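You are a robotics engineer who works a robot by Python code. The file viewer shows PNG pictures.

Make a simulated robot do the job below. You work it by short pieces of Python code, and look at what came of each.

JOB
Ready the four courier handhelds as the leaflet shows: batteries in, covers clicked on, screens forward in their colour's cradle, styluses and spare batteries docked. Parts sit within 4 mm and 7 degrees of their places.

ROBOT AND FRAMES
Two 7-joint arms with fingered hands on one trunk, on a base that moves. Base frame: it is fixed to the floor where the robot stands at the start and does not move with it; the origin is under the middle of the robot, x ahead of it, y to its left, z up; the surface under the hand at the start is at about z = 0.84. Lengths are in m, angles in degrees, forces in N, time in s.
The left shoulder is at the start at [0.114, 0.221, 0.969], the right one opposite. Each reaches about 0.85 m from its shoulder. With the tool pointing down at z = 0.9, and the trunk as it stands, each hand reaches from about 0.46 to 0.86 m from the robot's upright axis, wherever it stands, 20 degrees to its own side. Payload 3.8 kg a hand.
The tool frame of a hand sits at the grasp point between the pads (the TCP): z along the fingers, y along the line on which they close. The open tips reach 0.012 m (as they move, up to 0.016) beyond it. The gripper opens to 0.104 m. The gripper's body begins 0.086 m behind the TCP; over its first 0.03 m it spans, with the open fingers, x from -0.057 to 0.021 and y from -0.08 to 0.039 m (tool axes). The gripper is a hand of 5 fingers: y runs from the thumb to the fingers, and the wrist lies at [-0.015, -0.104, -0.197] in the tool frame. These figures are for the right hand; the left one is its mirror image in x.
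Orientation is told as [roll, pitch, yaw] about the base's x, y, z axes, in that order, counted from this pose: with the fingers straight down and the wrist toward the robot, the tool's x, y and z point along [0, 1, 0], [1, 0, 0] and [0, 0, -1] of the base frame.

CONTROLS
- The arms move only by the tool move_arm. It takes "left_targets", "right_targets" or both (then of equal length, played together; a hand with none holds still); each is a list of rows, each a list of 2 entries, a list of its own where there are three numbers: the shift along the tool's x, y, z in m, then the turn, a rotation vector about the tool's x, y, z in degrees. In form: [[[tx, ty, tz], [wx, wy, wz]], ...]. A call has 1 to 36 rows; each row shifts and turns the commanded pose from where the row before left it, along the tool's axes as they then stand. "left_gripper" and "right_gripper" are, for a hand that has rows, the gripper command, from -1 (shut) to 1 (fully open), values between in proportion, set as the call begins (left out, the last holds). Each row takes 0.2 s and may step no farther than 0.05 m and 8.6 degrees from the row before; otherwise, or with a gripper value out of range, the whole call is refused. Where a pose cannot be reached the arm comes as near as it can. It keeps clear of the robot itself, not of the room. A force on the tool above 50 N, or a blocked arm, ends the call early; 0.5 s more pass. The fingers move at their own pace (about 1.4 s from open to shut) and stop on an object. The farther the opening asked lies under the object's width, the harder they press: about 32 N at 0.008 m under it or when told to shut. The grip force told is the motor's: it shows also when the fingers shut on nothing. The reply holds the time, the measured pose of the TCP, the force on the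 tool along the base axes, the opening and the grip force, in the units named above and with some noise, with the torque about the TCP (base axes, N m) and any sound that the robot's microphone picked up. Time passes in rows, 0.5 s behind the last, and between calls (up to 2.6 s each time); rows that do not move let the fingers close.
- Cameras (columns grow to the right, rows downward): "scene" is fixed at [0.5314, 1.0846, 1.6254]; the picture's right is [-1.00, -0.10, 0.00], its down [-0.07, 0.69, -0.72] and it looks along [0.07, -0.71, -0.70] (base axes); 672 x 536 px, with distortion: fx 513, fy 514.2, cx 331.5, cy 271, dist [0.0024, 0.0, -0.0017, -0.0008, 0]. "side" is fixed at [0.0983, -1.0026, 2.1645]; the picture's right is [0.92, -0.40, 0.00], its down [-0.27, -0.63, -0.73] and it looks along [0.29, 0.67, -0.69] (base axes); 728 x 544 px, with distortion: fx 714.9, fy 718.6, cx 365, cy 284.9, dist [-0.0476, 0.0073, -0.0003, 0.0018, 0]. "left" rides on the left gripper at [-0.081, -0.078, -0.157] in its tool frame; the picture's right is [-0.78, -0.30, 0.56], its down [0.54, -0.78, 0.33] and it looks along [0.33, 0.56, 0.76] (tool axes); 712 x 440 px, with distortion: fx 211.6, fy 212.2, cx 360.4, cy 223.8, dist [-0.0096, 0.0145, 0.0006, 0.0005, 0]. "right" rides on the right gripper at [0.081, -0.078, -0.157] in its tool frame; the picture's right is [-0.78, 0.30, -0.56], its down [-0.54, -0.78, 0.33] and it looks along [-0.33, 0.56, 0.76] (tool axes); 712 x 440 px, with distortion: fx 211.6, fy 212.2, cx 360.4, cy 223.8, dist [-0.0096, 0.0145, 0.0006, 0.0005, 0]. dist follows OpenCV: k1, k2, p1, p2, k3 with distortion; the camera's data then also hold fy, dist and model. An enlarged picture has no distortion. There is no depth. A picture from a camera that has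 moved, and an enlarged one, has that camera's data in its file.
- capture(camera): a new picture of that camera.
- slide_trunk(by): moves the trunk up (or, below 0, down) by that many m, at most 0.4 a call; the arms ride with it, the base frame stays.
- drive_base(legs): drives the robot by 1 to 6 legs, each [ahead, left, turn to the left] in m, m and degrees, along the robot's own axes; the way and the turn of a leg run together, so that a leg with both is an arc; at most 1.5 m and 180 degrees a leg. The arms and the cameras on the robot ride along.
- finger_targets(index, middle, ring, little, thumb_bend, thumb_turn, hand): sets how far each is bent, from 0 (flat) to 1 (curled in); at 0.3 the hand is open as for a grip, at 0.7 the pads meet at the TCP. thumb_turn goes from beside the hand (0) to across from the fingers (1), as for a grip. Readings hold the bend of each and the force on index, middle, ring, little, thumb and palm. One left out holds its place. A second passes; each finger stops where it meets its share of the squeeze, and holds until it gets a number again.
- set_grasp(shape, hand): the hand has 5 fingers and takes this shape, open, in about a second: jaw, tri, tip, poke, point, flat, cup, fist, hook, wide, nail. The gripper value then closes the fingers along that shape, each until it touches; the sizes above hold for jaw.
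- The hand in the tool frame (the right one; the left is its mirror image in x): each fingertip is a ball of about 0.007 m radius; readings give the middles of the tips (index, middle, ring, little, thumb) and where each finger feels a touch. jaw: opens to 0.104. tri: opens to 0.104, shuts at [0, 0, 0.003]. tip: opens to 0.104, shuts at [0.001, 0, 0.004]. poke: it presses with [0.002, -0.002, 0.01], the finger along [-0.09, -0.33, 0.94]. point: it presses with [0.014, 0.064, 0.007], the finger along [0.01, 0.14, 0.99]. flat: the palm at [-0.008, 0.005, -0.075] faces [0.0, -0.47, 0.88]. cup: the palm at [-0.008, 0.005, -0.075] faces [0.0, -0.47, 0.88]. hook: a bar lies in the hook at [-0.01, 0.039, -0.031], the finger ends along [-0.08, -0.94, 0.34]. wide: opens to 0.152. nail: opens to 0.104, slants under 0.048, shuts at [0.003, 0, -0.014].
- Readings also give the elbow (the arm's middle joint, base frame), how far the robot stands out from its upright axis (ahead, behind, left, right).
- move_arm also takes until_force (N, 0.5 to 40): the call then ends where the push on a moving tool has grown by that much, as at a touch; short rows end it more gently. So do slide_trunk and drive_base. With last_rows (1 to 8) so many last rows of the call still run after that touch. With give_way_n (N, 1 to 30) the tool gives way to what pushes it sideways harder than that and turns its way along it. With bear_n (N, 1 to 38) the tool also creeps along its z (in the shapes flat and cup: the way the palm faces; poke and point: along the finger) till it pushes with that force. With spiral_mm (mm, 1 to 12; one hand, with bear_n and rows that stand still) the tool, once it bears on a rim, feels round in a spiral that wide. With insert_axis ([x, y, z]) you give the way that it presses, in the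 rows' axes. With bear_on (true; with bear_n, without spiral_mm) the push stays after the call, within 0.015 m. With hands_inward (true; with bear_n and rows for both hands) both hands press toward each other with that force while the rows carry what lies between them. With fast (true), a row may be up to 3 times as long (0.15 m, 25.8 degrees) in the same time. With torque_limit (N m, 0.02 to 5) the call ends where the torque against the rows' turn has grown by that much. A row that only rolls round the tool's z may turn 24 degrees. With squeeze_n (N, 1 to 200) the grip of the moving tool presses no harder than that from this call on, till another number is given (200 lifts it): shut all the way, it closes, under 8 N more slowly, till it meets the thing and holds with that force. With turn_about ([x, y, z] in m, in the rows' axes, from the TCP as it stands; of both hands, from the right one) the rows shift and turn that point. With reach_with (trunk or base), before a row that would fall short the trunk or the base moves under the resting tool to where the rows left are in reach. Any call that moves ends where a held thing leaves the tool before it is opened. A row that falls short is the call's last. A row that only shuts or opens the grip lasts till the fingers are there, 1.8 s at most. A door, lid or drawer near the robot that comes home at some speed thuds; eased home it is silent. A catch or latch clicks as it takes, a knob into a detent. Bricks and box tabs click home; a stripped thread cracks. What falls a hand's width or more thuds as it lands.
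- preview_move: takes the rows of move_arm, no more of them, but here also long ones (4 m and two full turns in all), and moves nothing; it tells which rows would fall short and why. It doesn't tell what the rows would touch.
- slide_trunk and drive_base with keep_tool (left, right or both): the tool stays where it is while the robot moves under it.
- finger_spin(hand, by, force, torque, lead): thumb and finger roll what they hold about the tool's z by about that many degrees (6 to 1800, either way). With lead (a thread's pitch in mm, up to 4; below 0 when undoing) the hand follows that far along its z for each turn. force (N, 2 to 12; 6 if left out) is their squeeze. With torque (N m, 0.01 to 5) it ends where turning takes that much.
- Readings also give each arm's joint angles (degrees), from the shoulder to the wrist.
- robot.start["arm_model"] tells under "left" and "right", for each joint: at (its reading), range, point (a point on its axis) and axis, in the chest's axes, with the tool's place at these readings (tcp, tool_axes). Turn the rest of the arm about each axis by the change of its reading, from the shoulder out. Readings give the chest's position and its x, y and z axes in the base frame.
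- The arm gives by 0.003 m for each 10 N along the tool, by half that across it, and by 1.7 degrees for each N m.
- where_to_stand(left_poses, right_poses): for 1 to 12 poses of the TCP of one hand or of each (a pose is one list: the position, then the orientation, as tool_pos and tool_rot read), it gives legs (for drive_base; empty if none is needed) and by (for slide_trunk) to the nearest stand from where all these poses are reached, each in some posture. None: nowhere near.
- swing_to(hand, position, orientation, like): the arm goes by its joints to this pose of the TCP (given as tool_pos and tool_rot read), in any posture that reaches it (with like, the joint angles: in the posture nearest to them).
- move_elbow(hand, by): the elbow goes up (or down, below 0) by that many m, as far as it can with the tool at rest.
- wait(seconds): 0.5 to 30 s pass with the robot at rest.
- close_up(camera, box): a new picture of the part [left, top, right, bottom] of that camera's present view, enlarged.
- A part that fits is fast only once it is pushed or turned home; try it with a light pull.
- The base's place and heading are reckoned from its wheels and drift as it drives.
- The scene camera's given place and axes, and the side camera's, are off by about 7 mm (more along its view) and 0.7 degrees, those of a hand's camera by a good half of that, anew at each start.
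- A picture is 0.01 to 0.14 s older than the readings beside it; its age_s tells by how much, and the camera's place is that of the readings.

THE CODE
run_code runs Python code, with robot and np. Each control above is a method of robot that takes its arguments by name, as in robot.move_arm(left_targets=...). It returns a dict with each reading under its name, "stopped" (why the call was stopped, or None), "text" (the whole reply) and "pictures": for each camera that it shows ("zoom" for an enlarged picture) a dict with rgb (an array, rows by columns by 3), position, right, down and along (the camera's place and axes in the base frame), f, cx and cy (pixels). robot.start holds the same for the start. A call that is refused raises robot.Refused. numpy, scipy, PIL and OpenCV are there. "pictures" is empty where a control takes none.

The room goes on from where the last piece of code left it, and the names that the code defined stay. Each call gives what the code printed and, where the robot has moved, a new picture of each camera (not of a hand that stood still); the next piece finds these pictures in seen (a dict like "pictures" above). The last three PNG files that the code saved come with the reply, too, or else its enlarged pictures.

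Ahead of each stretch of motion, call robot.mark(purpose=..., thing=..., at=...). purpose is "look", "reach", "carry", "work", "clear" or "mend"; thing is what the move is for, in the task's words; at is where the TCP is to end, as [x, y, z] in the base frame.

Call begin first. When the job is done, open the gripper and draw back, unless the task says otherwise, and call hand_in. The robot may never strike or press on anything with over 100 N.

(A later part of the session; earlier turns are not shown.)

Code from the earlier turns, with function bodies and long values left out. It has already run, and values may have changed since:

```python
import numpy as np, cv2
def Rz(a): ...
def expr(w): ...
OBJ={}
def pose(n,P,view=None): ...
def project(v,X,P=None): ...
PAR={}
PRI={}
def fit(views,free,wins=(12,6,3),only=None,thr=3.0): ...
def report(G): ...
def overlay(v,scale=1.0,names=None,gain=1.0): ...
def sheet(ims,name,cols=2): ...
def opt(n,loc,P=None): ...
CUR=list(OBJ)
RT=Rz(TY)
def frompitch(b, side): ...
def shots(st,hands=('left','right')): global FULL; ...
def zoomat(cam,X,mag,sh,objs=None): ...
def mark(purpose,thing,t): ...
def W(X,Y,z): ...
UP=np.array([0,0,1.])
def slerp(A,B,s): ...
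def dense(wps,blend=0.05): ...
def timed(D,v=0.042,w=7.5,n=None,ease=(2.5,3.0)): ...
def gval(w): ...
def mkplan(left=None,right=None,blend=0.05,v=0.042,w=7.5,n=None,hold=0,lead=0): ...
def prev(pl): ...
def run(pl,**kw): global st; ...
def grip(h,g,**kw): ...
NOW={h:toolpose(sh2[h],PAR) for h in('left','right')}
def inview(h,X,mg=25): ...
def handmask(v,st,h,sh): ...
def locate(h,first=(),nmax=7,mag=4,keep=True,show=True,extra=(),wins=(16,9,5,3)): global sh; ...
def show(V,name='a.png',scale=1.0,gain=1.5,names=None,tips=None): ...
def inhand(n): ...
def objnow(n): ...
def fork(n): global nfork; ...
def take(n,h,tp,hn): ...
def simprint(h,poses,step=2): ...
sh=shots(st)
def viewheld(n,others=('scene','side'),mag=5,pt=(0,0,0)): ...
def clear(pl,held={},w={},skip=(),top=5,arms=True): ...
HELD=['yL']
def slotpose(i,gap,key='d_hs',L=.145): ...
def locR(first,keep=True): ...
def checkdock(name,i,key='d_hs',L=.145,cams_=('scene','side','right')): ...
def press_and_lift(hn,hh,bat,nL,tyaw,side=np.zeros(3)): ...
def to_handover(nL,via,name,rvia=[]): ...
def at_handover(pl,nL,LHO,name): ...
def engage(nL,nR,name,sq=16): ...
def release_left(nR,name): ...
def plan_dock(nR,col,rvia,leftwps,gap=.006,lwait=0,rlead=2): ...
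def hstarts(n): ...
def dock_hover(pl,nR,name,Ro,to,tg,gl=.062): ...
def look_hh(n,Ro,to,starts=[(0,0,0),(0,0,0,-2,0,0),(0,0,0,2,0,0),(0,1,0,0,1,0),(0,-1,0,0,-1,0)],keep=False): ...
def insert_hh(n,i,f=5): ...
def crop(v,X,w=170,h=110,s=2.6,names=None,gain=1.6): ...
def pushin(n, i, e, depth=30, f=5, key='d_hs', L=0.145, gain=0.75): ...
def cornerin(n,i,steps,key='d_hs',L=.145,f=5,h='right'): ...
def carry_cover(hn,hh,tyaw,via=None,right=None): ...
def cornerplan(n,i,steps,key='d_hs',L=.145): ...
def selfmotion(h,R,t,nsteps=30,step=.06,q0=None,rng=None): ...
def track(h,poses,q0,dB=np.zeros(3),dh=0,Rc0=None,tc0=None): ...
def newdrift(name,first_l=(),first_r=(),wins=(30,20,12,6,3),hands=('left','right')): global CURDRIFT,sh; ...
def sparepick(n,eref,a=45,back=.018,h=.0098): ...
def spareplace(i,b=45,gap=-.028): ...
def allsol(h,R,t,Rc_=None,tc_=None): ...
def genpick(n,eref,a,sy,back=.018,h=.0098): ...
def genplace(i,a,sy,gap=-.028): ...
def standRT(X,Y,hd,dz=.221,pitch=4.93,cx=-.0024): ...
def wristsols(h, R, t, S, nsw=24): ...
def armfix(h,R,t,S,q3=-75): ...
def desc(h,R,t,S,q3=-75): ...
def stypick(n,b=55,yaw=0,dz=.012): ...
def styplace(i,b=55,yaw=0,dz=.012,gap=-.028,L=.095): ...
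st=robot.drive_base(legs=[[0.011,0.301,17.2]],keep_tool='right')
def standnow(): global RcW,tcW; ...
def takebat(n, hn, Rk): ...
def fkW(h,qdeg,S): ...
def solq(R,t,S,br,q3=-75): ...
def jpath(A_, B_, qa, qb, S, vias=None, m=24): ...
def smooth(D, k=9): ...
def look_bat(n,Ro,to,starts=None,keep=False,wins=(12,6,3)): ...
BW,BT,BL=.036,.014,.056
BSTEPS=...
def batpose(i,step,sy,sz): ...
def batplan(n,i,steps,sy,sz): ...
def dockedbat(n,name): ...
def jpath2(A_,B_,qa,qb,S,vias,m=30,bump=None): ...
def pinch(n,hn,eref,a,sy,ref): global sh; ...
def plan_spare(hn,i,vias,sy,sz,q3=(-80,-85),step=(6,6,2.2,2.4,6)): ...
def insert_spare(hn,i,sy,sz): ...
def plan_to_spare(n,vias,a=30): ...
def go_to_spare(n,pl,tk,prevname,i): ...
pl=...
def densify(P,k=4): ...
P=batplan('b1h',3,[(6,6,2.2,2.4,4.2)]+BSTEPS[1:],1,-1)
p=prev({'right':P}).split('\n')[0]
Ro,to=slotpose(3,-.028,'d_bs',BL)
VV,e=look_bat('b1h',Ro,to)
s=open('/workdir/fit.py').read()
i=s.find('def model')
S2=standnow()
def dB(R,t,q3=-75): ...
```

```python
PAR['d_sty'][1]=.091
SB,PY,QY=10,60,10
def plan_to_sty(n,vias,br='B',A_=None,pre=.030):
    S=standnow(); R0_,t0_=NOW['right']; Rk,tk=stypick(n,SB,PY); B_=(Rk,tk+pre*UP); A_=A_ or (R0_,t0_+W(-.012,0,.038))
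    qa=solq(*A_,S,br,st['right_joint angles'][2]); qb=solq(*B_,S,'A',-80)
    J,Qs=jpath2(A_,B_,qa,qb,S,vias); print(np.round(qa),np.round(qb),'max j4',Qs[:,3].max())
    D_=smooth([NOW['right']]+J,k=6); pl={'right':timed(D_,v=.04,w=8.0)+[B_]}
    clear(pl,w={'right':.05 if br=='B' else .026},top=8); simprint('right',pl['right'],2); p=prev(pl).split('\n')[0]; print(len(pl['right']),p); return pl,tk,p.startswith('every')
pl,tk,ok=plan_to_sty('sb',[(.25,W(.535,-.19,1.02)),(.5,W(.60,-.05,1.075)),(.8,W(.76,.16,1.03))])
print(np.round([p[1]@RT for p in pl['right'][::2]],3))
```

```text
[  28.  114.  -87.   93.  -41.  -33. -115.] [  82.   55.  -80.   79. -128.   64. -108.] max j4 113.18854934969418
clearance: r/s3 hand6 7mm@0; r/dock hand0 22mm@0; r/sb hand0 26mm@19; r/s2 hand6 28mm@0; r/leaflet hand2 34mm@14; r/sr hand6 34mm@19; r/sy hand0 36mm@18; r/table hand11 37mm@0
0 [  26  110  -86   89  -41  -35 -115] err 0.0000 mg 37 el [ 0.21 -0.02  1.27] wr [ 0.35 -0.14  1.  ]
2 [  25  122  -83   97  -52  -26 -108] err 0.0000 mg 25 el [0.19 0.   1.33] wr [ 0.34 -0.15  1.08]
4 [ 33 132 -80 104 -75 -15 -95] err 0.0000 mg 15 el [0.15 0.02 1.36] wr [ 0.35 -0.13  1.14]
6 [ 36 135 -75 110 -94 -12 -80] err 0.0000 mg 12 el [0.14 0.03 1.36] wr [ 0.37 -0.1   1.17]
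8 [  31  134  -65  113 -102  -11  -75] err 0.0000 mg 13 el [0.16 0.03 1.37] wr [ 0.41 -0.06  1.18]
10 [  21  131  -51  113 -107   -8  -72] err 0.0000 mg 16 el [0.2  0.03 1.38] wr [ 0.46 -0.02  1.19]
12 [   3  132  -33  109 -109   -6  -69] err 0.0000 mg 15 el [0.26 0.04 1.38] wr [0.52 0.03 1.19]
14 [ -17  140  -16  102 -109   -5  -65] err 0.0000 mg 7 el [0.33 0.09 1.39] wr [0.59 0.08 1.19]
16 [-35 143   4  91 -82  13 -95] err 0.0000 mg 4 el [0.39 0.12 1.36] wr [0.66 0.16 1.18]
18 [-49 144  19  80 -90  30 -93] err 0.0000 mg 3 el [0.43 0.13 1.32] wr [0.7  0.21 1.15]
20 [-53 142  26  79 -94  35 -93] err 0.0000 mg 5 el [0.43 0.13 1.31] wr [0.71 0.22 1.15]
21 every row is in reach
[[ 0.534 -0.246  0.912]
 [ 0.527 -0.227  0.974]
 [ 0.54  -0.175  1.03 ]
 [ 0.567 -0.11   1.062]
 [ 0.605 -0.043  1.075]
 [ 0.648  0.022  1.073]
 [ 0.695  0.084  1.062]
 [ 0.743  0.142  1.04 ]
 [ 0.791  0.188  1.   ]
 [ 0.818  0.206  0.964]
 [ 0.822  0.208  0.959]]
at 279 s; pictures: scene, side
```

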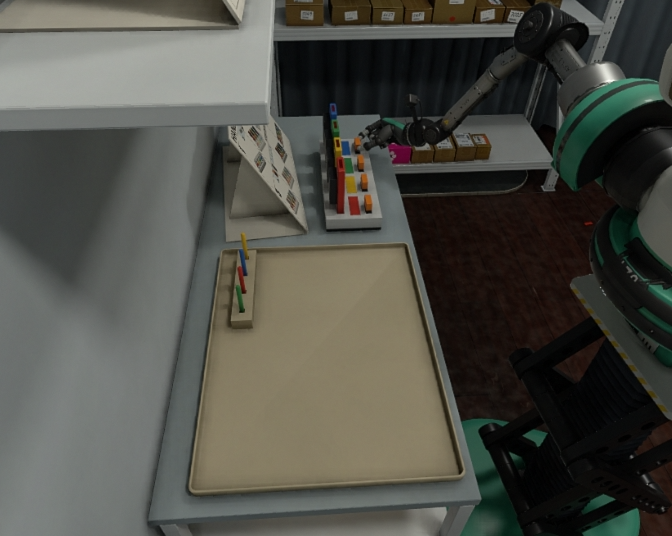

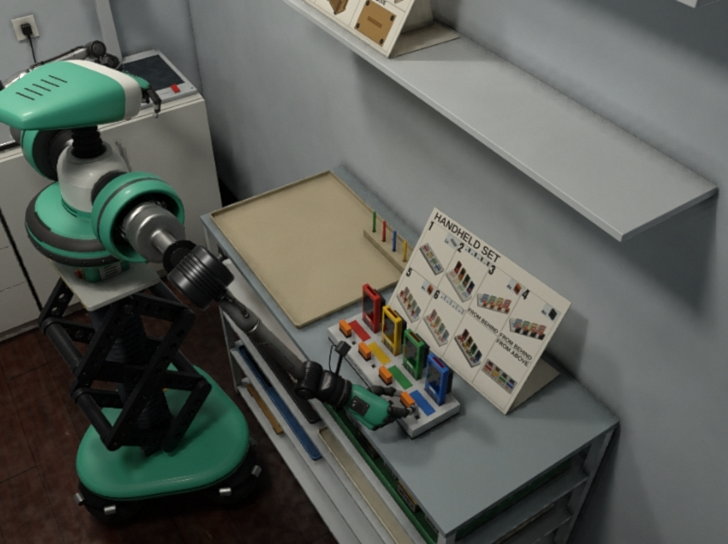

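```python
S=standnow(); R0_,t0_=NOW['right']; Rk,tk=stypick('sb',SB,PY); B_=(Rk,tk+.03*UP); A_=(R0_,t0_+W(-.012,0,.038))
qa=solq(*A_,S,'B',-87); qb=solq(*B_,S,'A',-80)
print('joint line',np.round([fkW('right',qa+(qb-qa)*s,S)[1]@RT for s in np.linspace(0,1,7)],3))
for bump,vias in[((0,0,0,0,0,28,0),[(.3,W(.52,-.2,.975)),(.55,W(.54,.0,1.0)),(.82,W(.72,.17,1.0))]),((0,0,0,0,-12,32,0),[(.35,W(.525,-.19,.985)),(.6,W(.56,.0,1.04)),(.84,W(.73,.165,1.015))])]:
    J,Qs=jpath2(A_,B_,qa,qb,S,vias,bump=bump); print(np.round(Qs[::3]))
    D_=smooth([NOW['right']]+J,k=6); pl={'right':timed(D_,v=.04,w=8.0)+[B_]}
    clear({'right':densify(pl['right'],2)},w={'right':.05},top=8); simprint('right',pl['right'],2); print(len(pl['right']),prev(pl).split('\n')[0])
```

```text
joint line [[ 0.526 -0.246  0.938]
 [ 0.595 -0.135  0.868]
 [ 0.65  -0.024  0.833]
 [ 0.692  0.069  0.824]
 [ 0.733  0.136  0.84 ]
 [ 0.777  0.18   0.883]
 [ 0.822  0.208  0.959]]
[[  28.  114.  -87.   93.  -41.  -33. -115.]
 [  34.  118.  -86.   90.  -50.  -15. -114.]
 [  43.  121.  -86.   89.  -59.    3. -113.]
 [  54.  124.  -85.   93.  -67.   19. -113.]
 [  64.  127.  -84.  102.  -76.   32. -112.]
 [  74.  127.  -84.  113.  -85.   44. -111.]
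 [  82.  118.  -83.  119.  -93.   52. -111.]
 [  86.  101.  -82.  115. -102.   58. -110.]
 [  86.   83.  -81.  105. -111.   61. -109.]
 [  84.   68.  -81.   93. -119.   63. -108.]
 [  82.   55.  -80.   79. -128.   64. -108.]]
clearance: r/Rd hand1 -7mm@22; r/s3 hand6 7mm@0; r/dock hand0 22mm@0; r/Yd hand2 23mm@19; r/sb hand0 24mm@38; r/s2 hand6 28mm@0; r/sy hand0 32mm@37; r/sr hand6 34mm@40
0 [  26  110  -86   89  -41  -35 -115] err 0.0000 mg 37 el [ 0.21 -0.02  1.27] wr [ 0.35 -0.14  1.  ]
2 [  26  119  -83   91  -54  -17 -106] err 0.0000 mg 28 el [ 0.19 -0.01  1.31] wr [ 0.35 -0.17  1.07]
4 [  60  123  -88   92  -75   19 -108] err 0.0000 mg 24 el [ 0.12 -0.01  1.28] wr [ 0.37 -0.17  1.13]
6 [  61  127  -83  103  -74   31 -113] err 0.0000 mg 20 el [0.1  0.   1.29] wr [ 0.38 -0.12  1.17]
8 [  60  129  -78  113  -77   35 -113] err 0.0000 mg 18 el [0.1 0.  1.3] wr [ 0.4  -0.07  1.18]
10 [  58  124  -70  118  -83   39 -111] err 0.0000 mg 23 el [ 0.13 -0.01  1.29] wr [ 0.44 -0.01  1.19]
12 [  54  112  -59  118  -92   46 -109] err 0.0000 mg 26 el [ 0.18 -0.02  1.27] wr [0.49 0.04 1.2 ]
14 [  52   94  -49  111 -105   58 -109] err 0.0000 mg 33 el [ 0.25 -0.02  1.21] wr [0.56 0.1  1.2 ]
16 [  57   73  -47  100 -119   69 -112] err 0.0000 mg 44 el [0.33 0.01 1.15] wr [0.62 0.15 1.19]
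18 [  66   58  -56   86 -132   71 -114] err 0.0000 mg 32 el [0.39 0.06 1.13] wr [0.68 0.2  1.16]
20 [  72   53  -64   79 -134   69 -112] err 0.0000 mg 30 el [0.41 0.08 1.14] wr [0.71 0.22 1.15]
21 [  74   53  -67   79 -133   68 -111] err 0.0000 mg 31 el [0.41 0.08 1.14] wr [0.71 0.22 1.15]
22 every row is in reach
[[  28.  114.  -87.   93.  -41.  -33. -115.]
 [  34.  118.  -86.   89.  -54.  -13. -114.]
 [  45.  119.  -86.   88.  -66.    5. -113.]
 [  58.  121.  -85.   90.  -77.   22. -113.]
 [  70.  125.  -84.   99.  -87.   36. -112.]
 [  82.  127.  -84.  112.  -97.   48. -111.]
 [  89.  122.  -83.  122. -105.   56. -111.]
 [  91.  106.  -82.  121. -112.   61. -110.]
 [  88.   85.  -81.  110. -118.   64. -109.]
 [  85.   69.  -81.   95. -123.   64. -108.]
 [  82.   55.  -80.   79. -128.   64. -108.]]
clearance: r/s3 hand6 7mm@0; r/dock hand0 22mm@0; r/sb hand0 26mm@40; r/s2 hand6 28mm@0; r/sy hand0 33mm@39; r/Rd hand0 34mm@22; r/sr hand6 34mm@42; r/table hand11 37mm@0
0 [  26  110  -86   89  -41  -35 -115] err 0.0000 mg 37 el [ 0.21 -0.02  1.27] wr [ 0.35 -0.14  1.  ]
2 [  24  118  -83   90  -53  -20 -108] err 0.0000 mg 29 el [ 0.2  -0.01  1.31] wr [ 0.35 -0.17  1.06]
4 [  53  120  -87   89  -75   13 -109] err 0.0000 mg 27 el [ 0.14 -0.01  1.28] wr [ 0.38 -0.18  1.12]
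6 [  53  126  -78   99  -77   27 -114] err 0.0000 mg 21 el [0.12 0.   1.31] wr [ 0.39 -0.13  1.18]
8 [  52  131  -72  112  -83   30 -111] err 0.0000 mg 16 el [0.11 0.01 1.32] wr [ 0.4  -0.07  1.2 ]
10 [  51  131  -64  121  -92   34 -107] err 0.0000 mg 16 el [0.11 0.01 1.33] wr [ 0.42 -0.01  1.22]
12 [  48  121  -53  122 -100   41 -104] err 0.0000 mg 22 el [ 0.15 -0.    1.31] wr [0.47 0.05 1.23]
14 [  41  104  -39  118 -109   53 -105] err 0.0000 mg 26 el [ 0.22 -0.02  1.26] wr [0.53 0.1  1.22]
16 [  41   77  -29  108 -124   71 -114] err 0.0000 mg 36 el [ 0.3  -0.    1.15] wr [0.59 0.14 1.21]
18 [  55   60  -41   94 -135   75 -117] err 0.0000 mg 29 el [0.37 0.04 1.11] wr [0.65 0.19 1.18]
20 [  64   52  -52   81 -138   72 -115] err 0.0000 mg 26 el [0.4  0.08 1.12] wr [0.7  0.21 1.15]
22 [  69   52  -60   79 -136   70 -113] err 0.0000 mg 28 el [0.41 0.08 1.13] wr [0.71 0.22 1.15]
23 every row is in reach
at 279 s; pictures: scene, side
```

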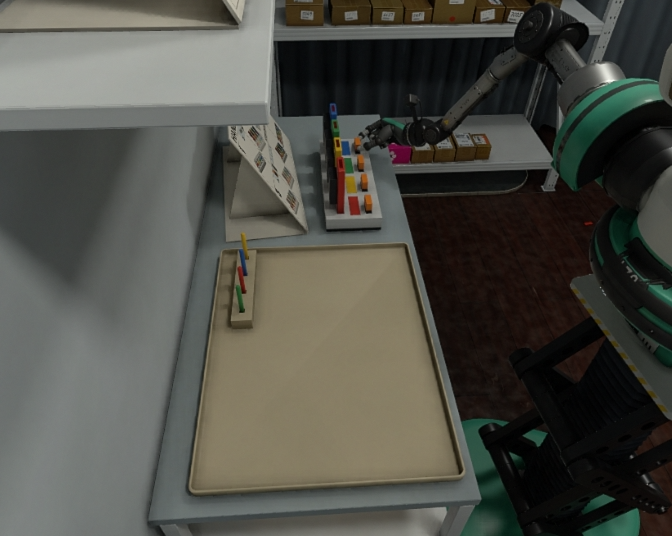

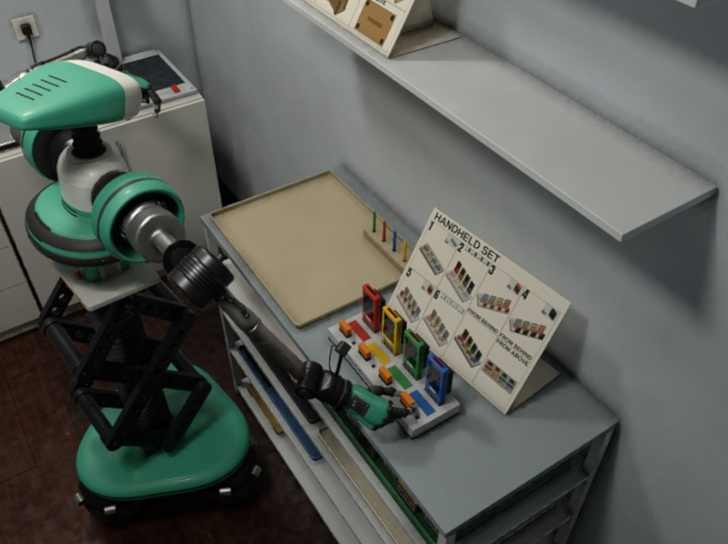

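```python
mark('clear','spare battery',NOW['right'][1]+.038*UP); grip('right',gval(.050))
mark('reach','blue stylus',tk); run(pl)
V=locate('right',first=['sb','hold']); V2=checkdock('s3',3,'d_bs',BL,cams_=('scene','side'))
def refit_sty(names):
    VV=[]
    for n in names:
        fork(n); X=opt(n,(0,0,-.025))
        for c in('right','scene','side'):
            if c=='right' and not inview(c,X): continue
            v=zoomat(c,X,6 if c!='right' else 4,sh,CUR); v.mask=handmask(v,st,'right',sh); VV.append(v)
    b={n:PAR[n].copy() for n in names}
    for n in names: PRI[n]=(PAR[n].copy(),np.array([.001,.001,.0002,.012,.012,.001]))
    g,sd=fit(VV,list(names),wins=(8,4,3),only=list(names)); report(g)
    for n in names: print('refit',n,'change (mm, mrad)',np.round((PAR[n]-b[n])*1000,2),'sd',np.round(sd[n]*1000,2))
    return VV
VV=refit_sty(['sb']); show(VV+V2[:1],scale=.8,gain=1.5,tips='right')
```

```text
[right 1 rows t=280.9] stop=None dev(mm)=[ 0.4 -0.  -0.6] [0.2 0.1 0. ] F=[0.4, 0.1, 0.6] w=0.0498 ff=[0.1, 0.1, 0.0, 0.0, 0.1, 0.0] q=[27, 107, -87, 87, -41, -34, -116] el=[ 0.22 -0.01  1.26]
   > right joints allow a turn about the tool's z of: [120.0, -90.0]
[right 23 rows t=285.9] stop=None dev(mm)=[-3.3  0.5 -2.9] [0.1 0.3 0.2] F=[-0.4, 0.8, 0.2] w=0.0495 ff=[0.0, 0.1, 0.0, 0.0, 0.0, 0.1] q=[-54, 140, 29, 79, -96, 37, -94] el=[0.44 0.13 1.3 ]
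   > right joints allow a turn about the tool's z of: [40.0, -30.0]
locate right: n=112 med=0.24 inl=0.96 vis-read=[ 0.79 -0.28 -0.74] [-0.01  0.02  0.09] sd=[0.26 0.25 0.6 ] vis-cmd=[ 0.89 -0.39 -1.04] [-0.02 -0.05 -0.02]
  score 49.4 [ 576.63 -154.42  880.31] [ 0.07 -0.77  0.15]
  score 49.0 [ 576.76 -154.4   880.32] [ 0.07 -0.33  0.15]
  score 48.9 [ 576.68 -154.42  880.31] [ 0.09 -0.61  0.13]
('scene', None) 27 med|r| 0.39 inl 0.96
('side', None) 35 med|r| 0.25 inl 0.97
  sd [0.26 0.42 0.25] [0.59 0.84 1.02]
s3 off its place (up,-Y,+X) mm [-0.14  0.35  0.36] deg [-0.36 -0.15 -0.35]
('right', 's184r') 14 med|r| 0.32 inl 1.00
('scene', None) 22 med|r| 0.20 inl 0.86
('side', None) 18 med|r| 0.21 inl 1.00
refit sb change (mm, mrad) [ 0.15 -0.18  0.   -1.86  0.48 -0.  ] sd [0.2  0.34 0.2  7.85 4.97 1.  ]
at 286 s; pictures: scene, right, side, a.png
```

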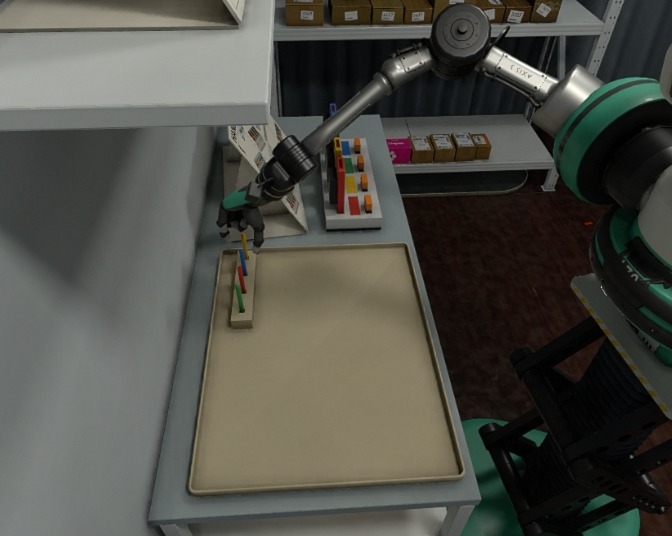

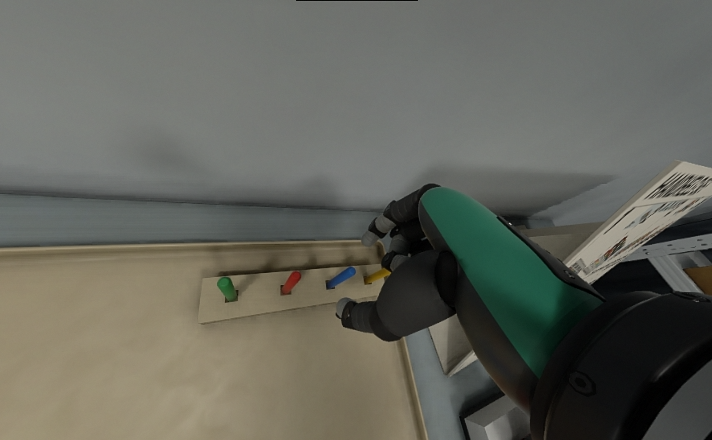

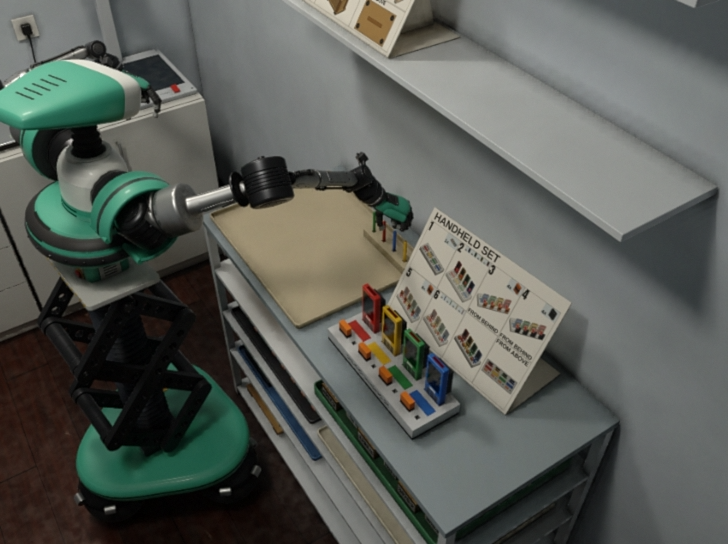

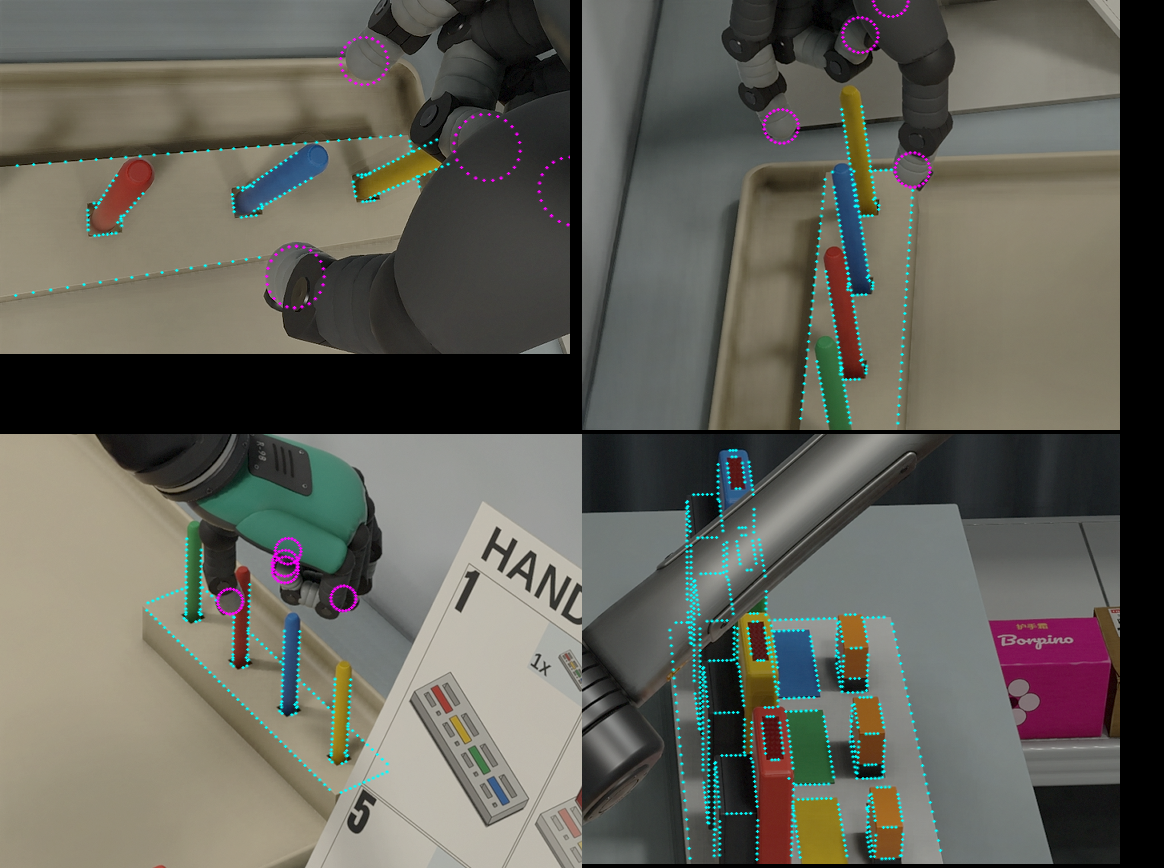

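```python
Rk,tk=stypick('sb',SB,PY); Rs,ts=styplace(3,SB,QY,gap=.005)
def stywps(Rk,tk,Rs,ts,qy=.5):
    return [(Rk,tk+.045*UP),(slerp(Rk,Rs,.05),W(.78,tk@RT[:,1]-.01,1.0)),(slerp(Rk,Rs,.45),W(.535,.085,1.018)),(Rs,np.r_[(ts+W(-.008,.02,0))[:2],1.018]),(Rs,ts)]
wps=[(Rk,tk)]+stywps(Rk,tk,Rs,ts)
P=timed(dense([NOW['right']]+wps,[.001,.01,.03,.06,.03]),v=.042,w=7.5)+[(Rs,ts-.033*UP)]
simprint('right',P,2); print(len(P),prev({'right':P}).split('\n')[0])
```

```text
0 [-56 140  29  78 -98  36 -92] err 0.0000 mg 7 el [0.43 0.12 1.29] wr [0.71 0.22 1.13]
2 [-50 137  29  83 -98  41 -93] err 0.0000 mg 10 el [0.42 0.11 1.31] wr [0.69 0.22 1.17]
4 [ -33  126   21  103 -108   49  -83] err 0.0000 mg 21 el [0.36 0.06 1.33] wr [0.62 0.2  1.19]
6 [ -10  111    5  119 -117   61  -79] err 0.0000 mg 25 el [0.29 0.01 1.3 ] wr [0.55 0.18 1.2 ]
8 [  25  117  -30  132 -117   61  -74] err 0.0000 mg 12 el [ 0.21 -0.    1.32] wr [0.48 0.15 1.21]
10 [  37  129  -48  135 -115   53  -74] err 0.0000 mg 9 el [0.16 0.02 1.36] wr [0.44 0.1  1.21]
12 [  40  130  -55  125 -112   49  -81] err 0.0000 mg 17 el [0.15 0.02 1.35] wr [0.44 0.03 1.21]
14 [  40  127  -59  111 -108   47  -88] err 0.0000 mg 20 el [0.15 0.01 1.34] wr [ 0.45 -0.04  1.21]
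16 [  39  121  -60   95 -102   46  -96] err 0.0000 mg 26 el [ 0.17 -0.    1.32] wr [ 0.46 -0.11  1.21]
18 [  36  112  -59   77  -98   46 -104] err 0.0000 mg 35 el [ 0.2  -0.02  1.29] wr [ 0.47 -0.18  1.19]
20 [  33  108  -59   71  -99   43 -105] err 0.0000 mg 39 el [ 0.22 -0.02  1.27] wr [ 0.48 -0.19  1.16]
21 [  32  105  -61   70 -101   40 -102] err 0.0000 mg 42 el [ 0.22 -0.02  1.26] wr [ 0.48 -0.19  1.13]
22 every row is in reach
at 286 s; pictures: scene, side
```

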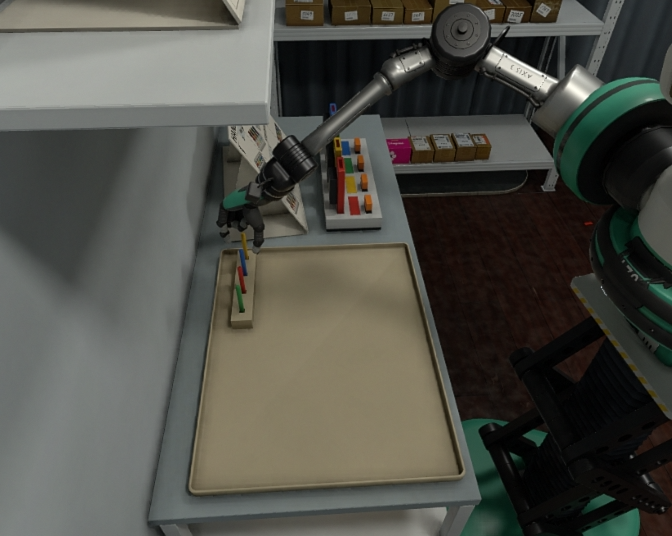

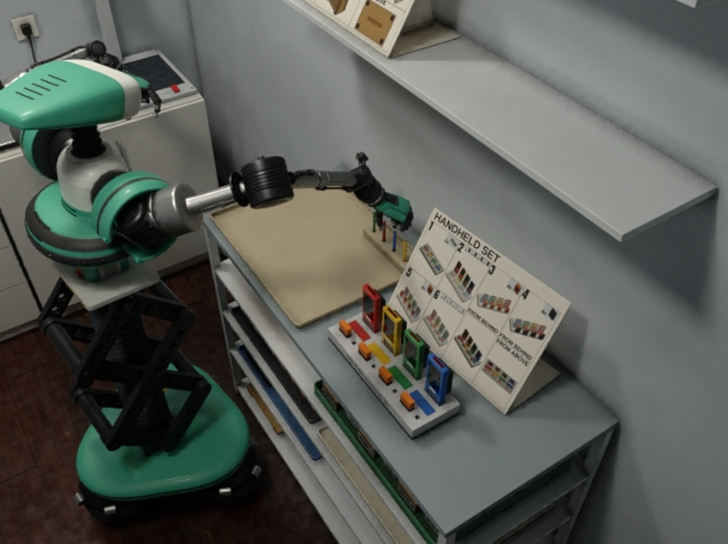

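```python
def pinch_sty(n,hn):
    global sh
    Rk,tk=stypick(n,SB,PY); tk=tk-Rk[:,0]*.0005
    run(mkplan(right=[(Rk,tk)],v=.013,hold=1),right_gripper=gval(.024))
    V=locate('right',first=[n,'hold'],keep=False); Rt,tt=NOW['right']; f=np.array(st['right_fingertips'])[[0,4]]; Rb,tb=pose(n,PAR)
    tips=(f@Rt.T+tt-tb); u=np.cross(Rt[:,1],UP); u/=np.linalg.norm(u); off=tips@u*1000; print('tips: across',np.round(off,1),'along',np.round(tips@Rt[:,1]*1000,1),'height',np.round(tips[:,2]*1000,1))
    if abs(off).max()>2.2: show(V[:1],gain=1.5,tips='right'); return False
    grip('right',-1,squeeze_n=8); print(st['right_fingertips'])
    d=PAR[sh['right']].copy(); take(n,'right','sty',hn); HELD[:]=[hn]; sh=shots(st); PAR[sh['right']][:]=d
    return True
def fit_sty(hn,starts=[(0,0,0),(0,0,0,1.5,0,0),(0,0,0,-1.5,0,0),(0,0,0,0,1.5,0),(0,0,0,0,-1.5,0)],wins=(14,7,3)):
    VV=viewheld(hn,others=('scene','side'),mag=4,pt=(0,0,-.05)); b=PAR[hn].copy(); res=[]; ax=inhand(hn)[0][:,2]
    for s in starts:
        s=np.r_[s,np.zeros(6-len(s))]; p=b+np.r_[s[:3]/1000,np.radians(s[3:])]; PAR[hn][:]=p; PRI[hn]=(p.copy(),np.array([.002,.002,.0004,.06,.06,.001]))
        g,sd=fit(VV,[hn],wins=wins,only=[hn],thr=2.5); sc=sum((np.sqrt(x['w'])*np.exp(-0.5*(x['r']/0.9)**2)).sum() for x in g); res.append((sc,PAR[hn].copy(),g,sd))
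    res.sort(key=lambda a:-a[0])
    for sc,p,_,_ in res[:3]: print('  score %.1f'%sc,np.round(p[:3]*1000,2),np.round(np.degrees(p[3:]),2))
    PAR[hn][:]=res[0][1]; report(res[0][2]); print('  sd',np.round(res[0][3][hn][:3]*1000,2),np.round(np.degrees(res[0][3][hn][3:]),2)); return VV
ok=pinch_sty('sb','sbh')
if ok: VV=fit_sty('sbh'); show(VV,scale=.8,gain=1.5,names=['sbh'],tips='right')
```

```text
[right 6 rows t=287.2] stop=None dev(mm)=[0.1 1.6 0.4] [0.1 0.3 0.3] F=[1.3, 0.0, -0.5] w=0.0255 ff=[0.1, 0.1, 0.1, 0.0, 0.1, 0.0] q=[-58, 141, 28, 77, -98, 34, -91] el=[0.45 0.14 1.29]
   > right joints allow a turn about the tool's z of: [30.0, -20.0]
locate right: n=96 med=0.32 inl=0.93 vis-read=[-0.26 -0.49 -0.24] [-0.04 -0.01  0.09] sd=[0.19 0.19 0.59] vis-cmd=[-0.42  0.74  0.63] [0.01 0.22 0.19]
tips: across [0.5 0.3] along [ 17.8 -20.8] height [-11.7 -10.6]
[right 1 rows t=288.9] stop=None dev(mm)=[ 0.7  0.9 -0.4] [0.1 0.1 0.1] F=[0.0, 0.9, 0.1] w=0.0071 ff=[6.5, 0.0, 0.0, 0.0, 6.5, 0.0] q=[-58, 141, 28, 77, -98, 34, -91] el=[0.44 0.14 1.29]
   > right joints allow a turn about the tool's z of: [30.0, -20.0]
[[0.001, 0.0094, 0.0047], [-0.0088, -0.0025, -0.0512], [-0.0256, -0.0077, -0.0597], [-0.0357, -0.0069, -0.0663], [0.0011, -0.0089, 0.0032]]
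  score 38.8 [ 2.22  1.46 -7.59] [ 0.39  1.45 -0.  ]
  score 38.8 [ 2.18  1.48 -7.59] [0.45 1.45 0.  ]
  score 38.7 [ 2.25  1.39 -7.59] [0.31 1.36 0.  ]
('right', 's188r') 11 med|r| 0.22 inl 1.00
('scene', None) 16 med|r| 0.34 inl 1.00
('side', None) 15 med|r| 0.18 inl 1.00
  sd [0.47 0.46 0.4 ] [0.72 0.44 0.06]
at 289 s; pictures: scene, right, side, a.png
```

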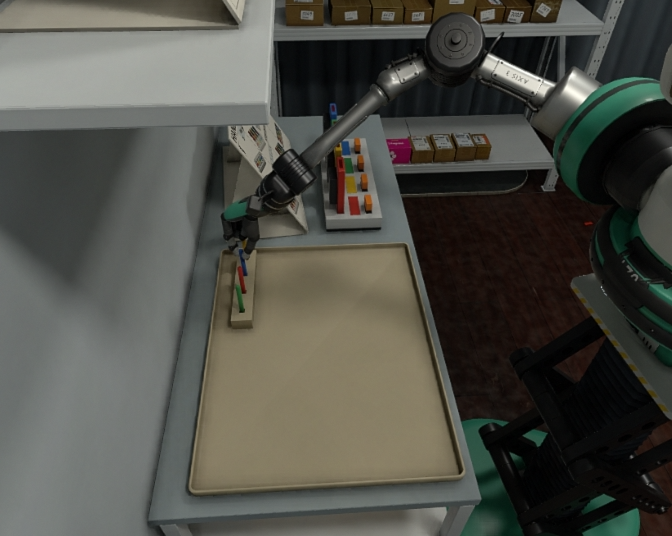

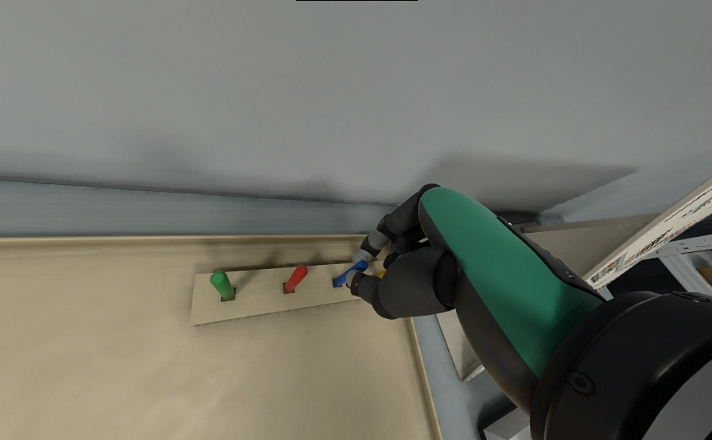

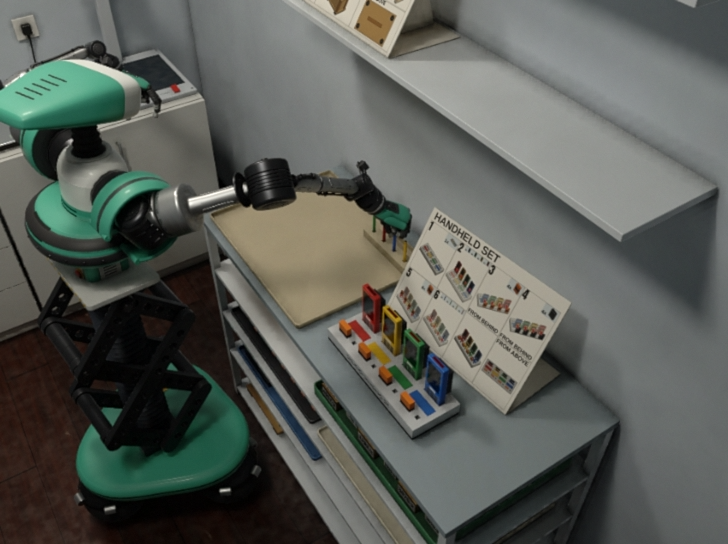

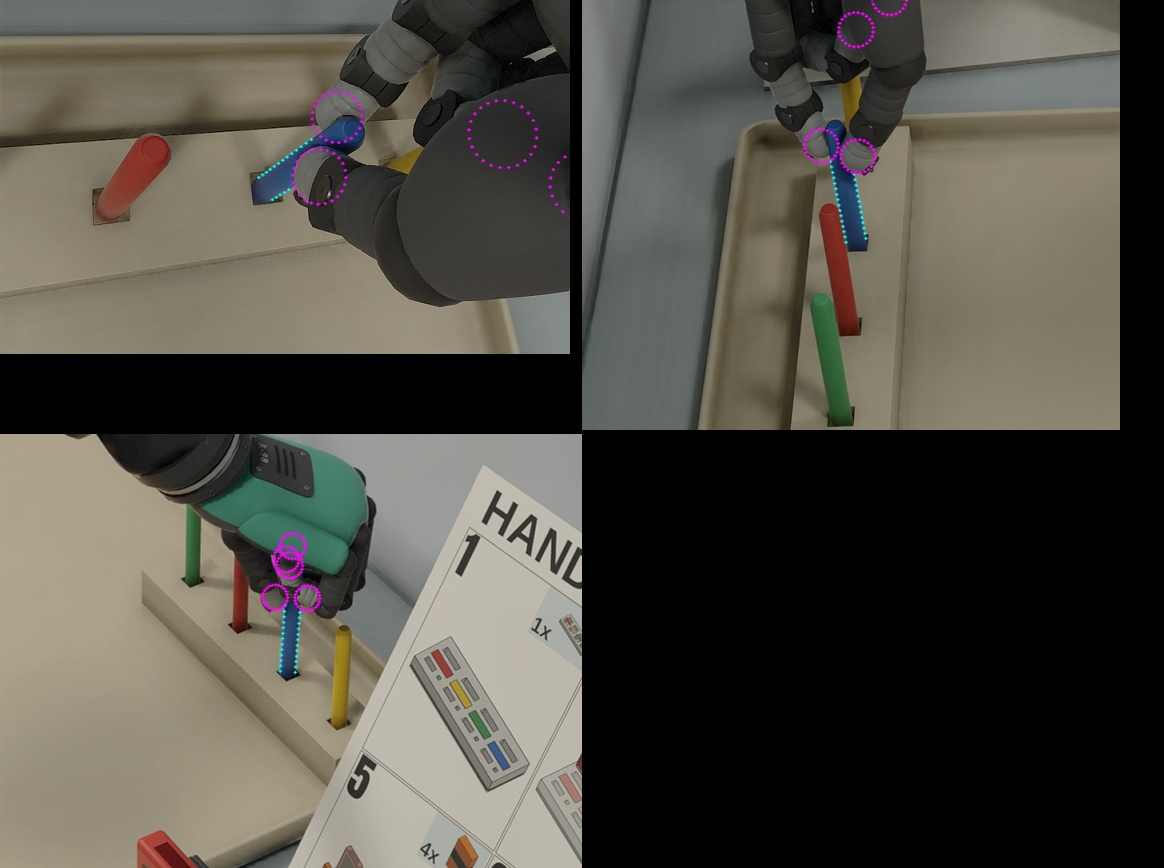

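```python
SL=.091
def holepos(i):
    Ro,to=slotpose(i,0,'d_ss',0.); return to
def stytool(hn,i,dz,Rnom=None,off=(0,0),tilt=(0,0)):
    # tool pose with the stylus upright (or tilted, deg about X and Y) and its lower end dz above the hole's mouth
    Rh,th=inhand(hn); R=RT@Rz(QY)@frompitch(SB,-1) if Rnom is None else Rnom; a=R@Rh[:,2]; tgt=RT@expr(np.radians([tilt[0],tilt[1],0]))@UP; w=np.cross(a,tgt); R=expr(w*np.arcsin(min(1,np.linalg.norm(w)))/max(np.linalg.norm(w),1e-12))@R
    return R,holepos(i)+dz*UP+W(off[0],off[1],0)-R@(th-Rh[:,2]*SL)
def styerr(hn,i):
    R,t=objnow(hn); b=t-R[:,2]*SL; d=(b-holepos(i))@RT*1000; a=R[:,2]@RT; print('stylus foot - hole mouth (X,Y,z) mm',np.round(d,2),'lean toward X,Y deg',np.round(np.degrees(a[:2]),2)); return d
def plan_sty(hn,i,gap=.008):
    R0_,t0_=NOW['right']; Rs,ts=stytool(hn,i,gap); Y0=t0_@RT[:,1]
    wps=[(R0_,t0_+.052*UP),(slerp(R0_,Rs,.45),W(.545,.09,1.022)),(Rs,np.r_[(ts+W(-.004,.004,0))[:2],1.02]),(Rs,ts)]
    lift=[(R0_,t0_+z*UP) for z in(.004,.014,.027)]
    D_=dense([lift[-1]]+wps,[.02,.06,.03]); pl={'right':lift+timed(D_,v=.04,w=7.5,ease=(1.6,3.0))+[(Rs,ts)]*2}
    clear({'right':densify(pl['right'][3:],3)},held={'right':hn},top=7,arms=False); simprint('right',pl['right'],4); p=prev(pl).split('\n')[0]; print(len(pl['right']),p); return pl,p.startswith('every')
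pl,ok=plan_sty('sbh',3); print(np.round([p[1]@RT for p in pl['right']],3))
```

```text
clearance: r/dock held 8mm@57; r/s3 held 14mm@52; r/hold held 22mm@0; r/s2 held 29mm@42; r/s1 held 30mm@36; r/s0 held 30mm@29; r/sy held 38mm@1
0 [-58 141  29  77 -99  35 -91] err 0.0000 mg 6 el [0.44 0.12 1.29] wr [0.71 0.22 1.13]
4 [ -45  133   27   90 -102   43  -89] err 0.0000 mg 14 el [0.4  0.09 1.32] wr [0.67 0.21 1.18]
8 [   2  108   -5  123 -119   65  -78] err 0.0000 mg 21 el [ 0.27 -0.01  1.29] wr [0.53 0.17 1.2 ]
12 [  37  129  -48  132 -115   53  -76] err 0.0000 mg 12 el [0.16 0.02 1.35] wr [0.45 0.09 1.21]
16 [  39  126  -58  108 -108   47  -89] err 0.0000 mg 21 el [0.16 0.01 1.33] wr [ 0.46 -0.05  1.21]
20 [  35  112  -58   75  -99   45 -104] err 0.0000 mg 35 el [ 0.2  -0.02  1.28] wr [ 0.47 -0.18  1.19]
24 [  31  109  -58   73 -100   41 -102] err 0.0000 mg 38 el [ 0.22 -0.02  1.27] wr [ 0.47 -0.19  1.16]
25 every row is in reach
[[ 0.821  0.208  0.934]
 [ 0.821  0.208  0.944]
 [ 0.821  0.208  0.957]
 [ 0.818  0.206  0.976]
 [ 0.784  0.192  0.987]
 [ 0.748  0.176  0.992]
 [ 0.712  0.161  0.998]
 [ 0.676  0.146  1.003]
 [ 0.64   0.13   1.008]
 [ 0.603  0.115  1.013]
 [ 0.57   0.095  1.018]
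 [ 0.549  0.062  1.021]
 [ 0.544  0.023  1.022]
 [ 0.543 -0.017  1.021]
 [ 0.542 -0.057  1.021]
 [ 0.542 -0.096  1.021]
 [ 0.541 -0.136  1.021]
 [ 0.54  -0.176  1.021]
 [ 0.54  -0.215  1.02 ]
 [ 0.539 -0.255  1.02 ]
 [ 0.54  -0.28   1.   ]
 [ 0.542 -0.283  0.979]
 [ 0.543 -0.284  0.972]
 [ 0.543 -0.284  0.972]
 [ 0.543 -0.284  0.972]]
at 289 s; pictures: scene, side
```

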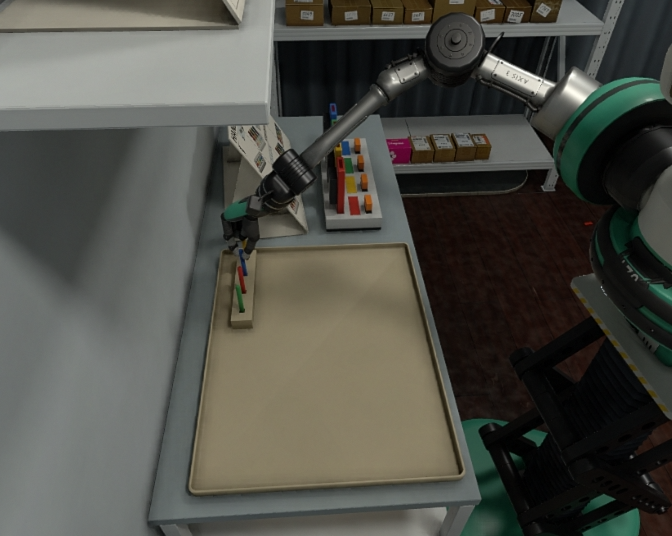

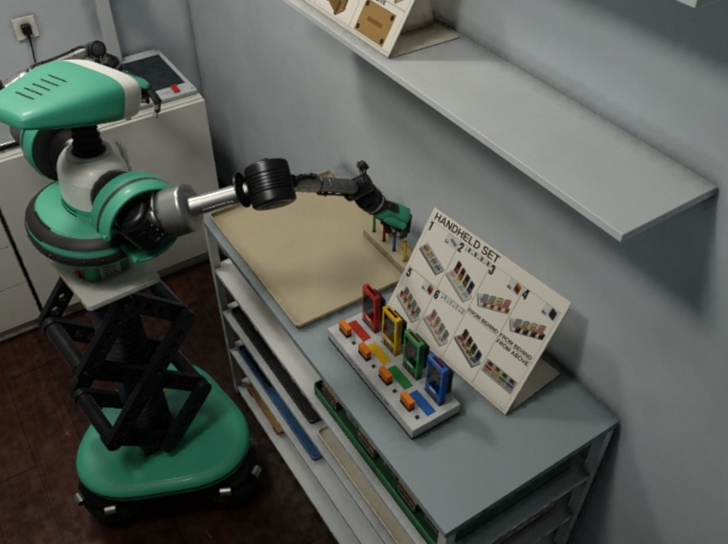

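```python
mark('carry','blue stylus',pl['right'][-1][1]-.036*UP); run(pl); print(st['right_fingertips'])
V=locR([holepos(3)]); VV=fit_sty('sbh'); styerr('sbh',3)
Z=[zoomat(c,holepos(3)+.012*UP,6,sh,CUR+HELD) for c in('right','scene','side')]
ims=[]
for v in Z:
    u=project(v,holepos(3)+.012*UP)[0]; im=overlay(v,2.0,names=['sbh'],gain=1.5); x,y=int(u[0]*2),int(u[1]*2); ims.append(im[max(0,y-260):y+200,max(0,x-230):x+230])
sheet(ims,'a.png',3)
```

```text
[right 25 rows t=294.1] stop=None dev(mm)=[-0.7  0.1  0.2] [-0.1 -0.1 -0.2] F=[-0.1, -0.4, -0.5] w=0.007 ff=[6.4, 0.1, 0.0, 0.0, 6.3, 0.0] q=[22, 112, -55, 74, -96, 38, -100] el=[ 0.23 -0.    1.29]
   > right joints allow a turn about the tool's z of: [40.0, -20.0]
[[0.001, 0.0094, 0.0047], [-0.0078, -0.0016, -0.0586], [-0.0246, -0.0047, -0.066], [-0.0362, -0.0055, -0.0697], [0.0011, -0.0089, 0.0032]]
locate right: n=530 med=0.33 inl=0.90 vis-read=[-0.78  0.63 -0.14] [-0.12 -0.01  0.07] sd=[0.05 0.04 0.12] vis-cmd=[-1.76  0.43  0.52] [-0.22  0.   -0.37]
  score 40.7 [ 1.74  2.19 -7.59] [ 1.18  2.05 -0.  ]
  score 39.9 [ 1.75  2.18 -7.59] [ 1.19  2.05 -0.  ]
  score 39.7 [ 1.87  1.97 -7.59] [0.99 1.89 0.  ]
('right', 's190r') 17 med|r| 0.53 inl 0.94
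('scene', None) 21 med|r| 0.29 inl 1.00
('side', None) 15 med|r| 1.28 inl 0.47
  sd [0.64 1.03 0.4 ] [0.9  0.71 0.06]
stylus foot - hole mouth (X,Y,z) mm [-1.46  1.03  8.47] lean toward X,Y deg [-0.34 -0.69]
at 294 s; pictures: scene, right, side, a.png
```

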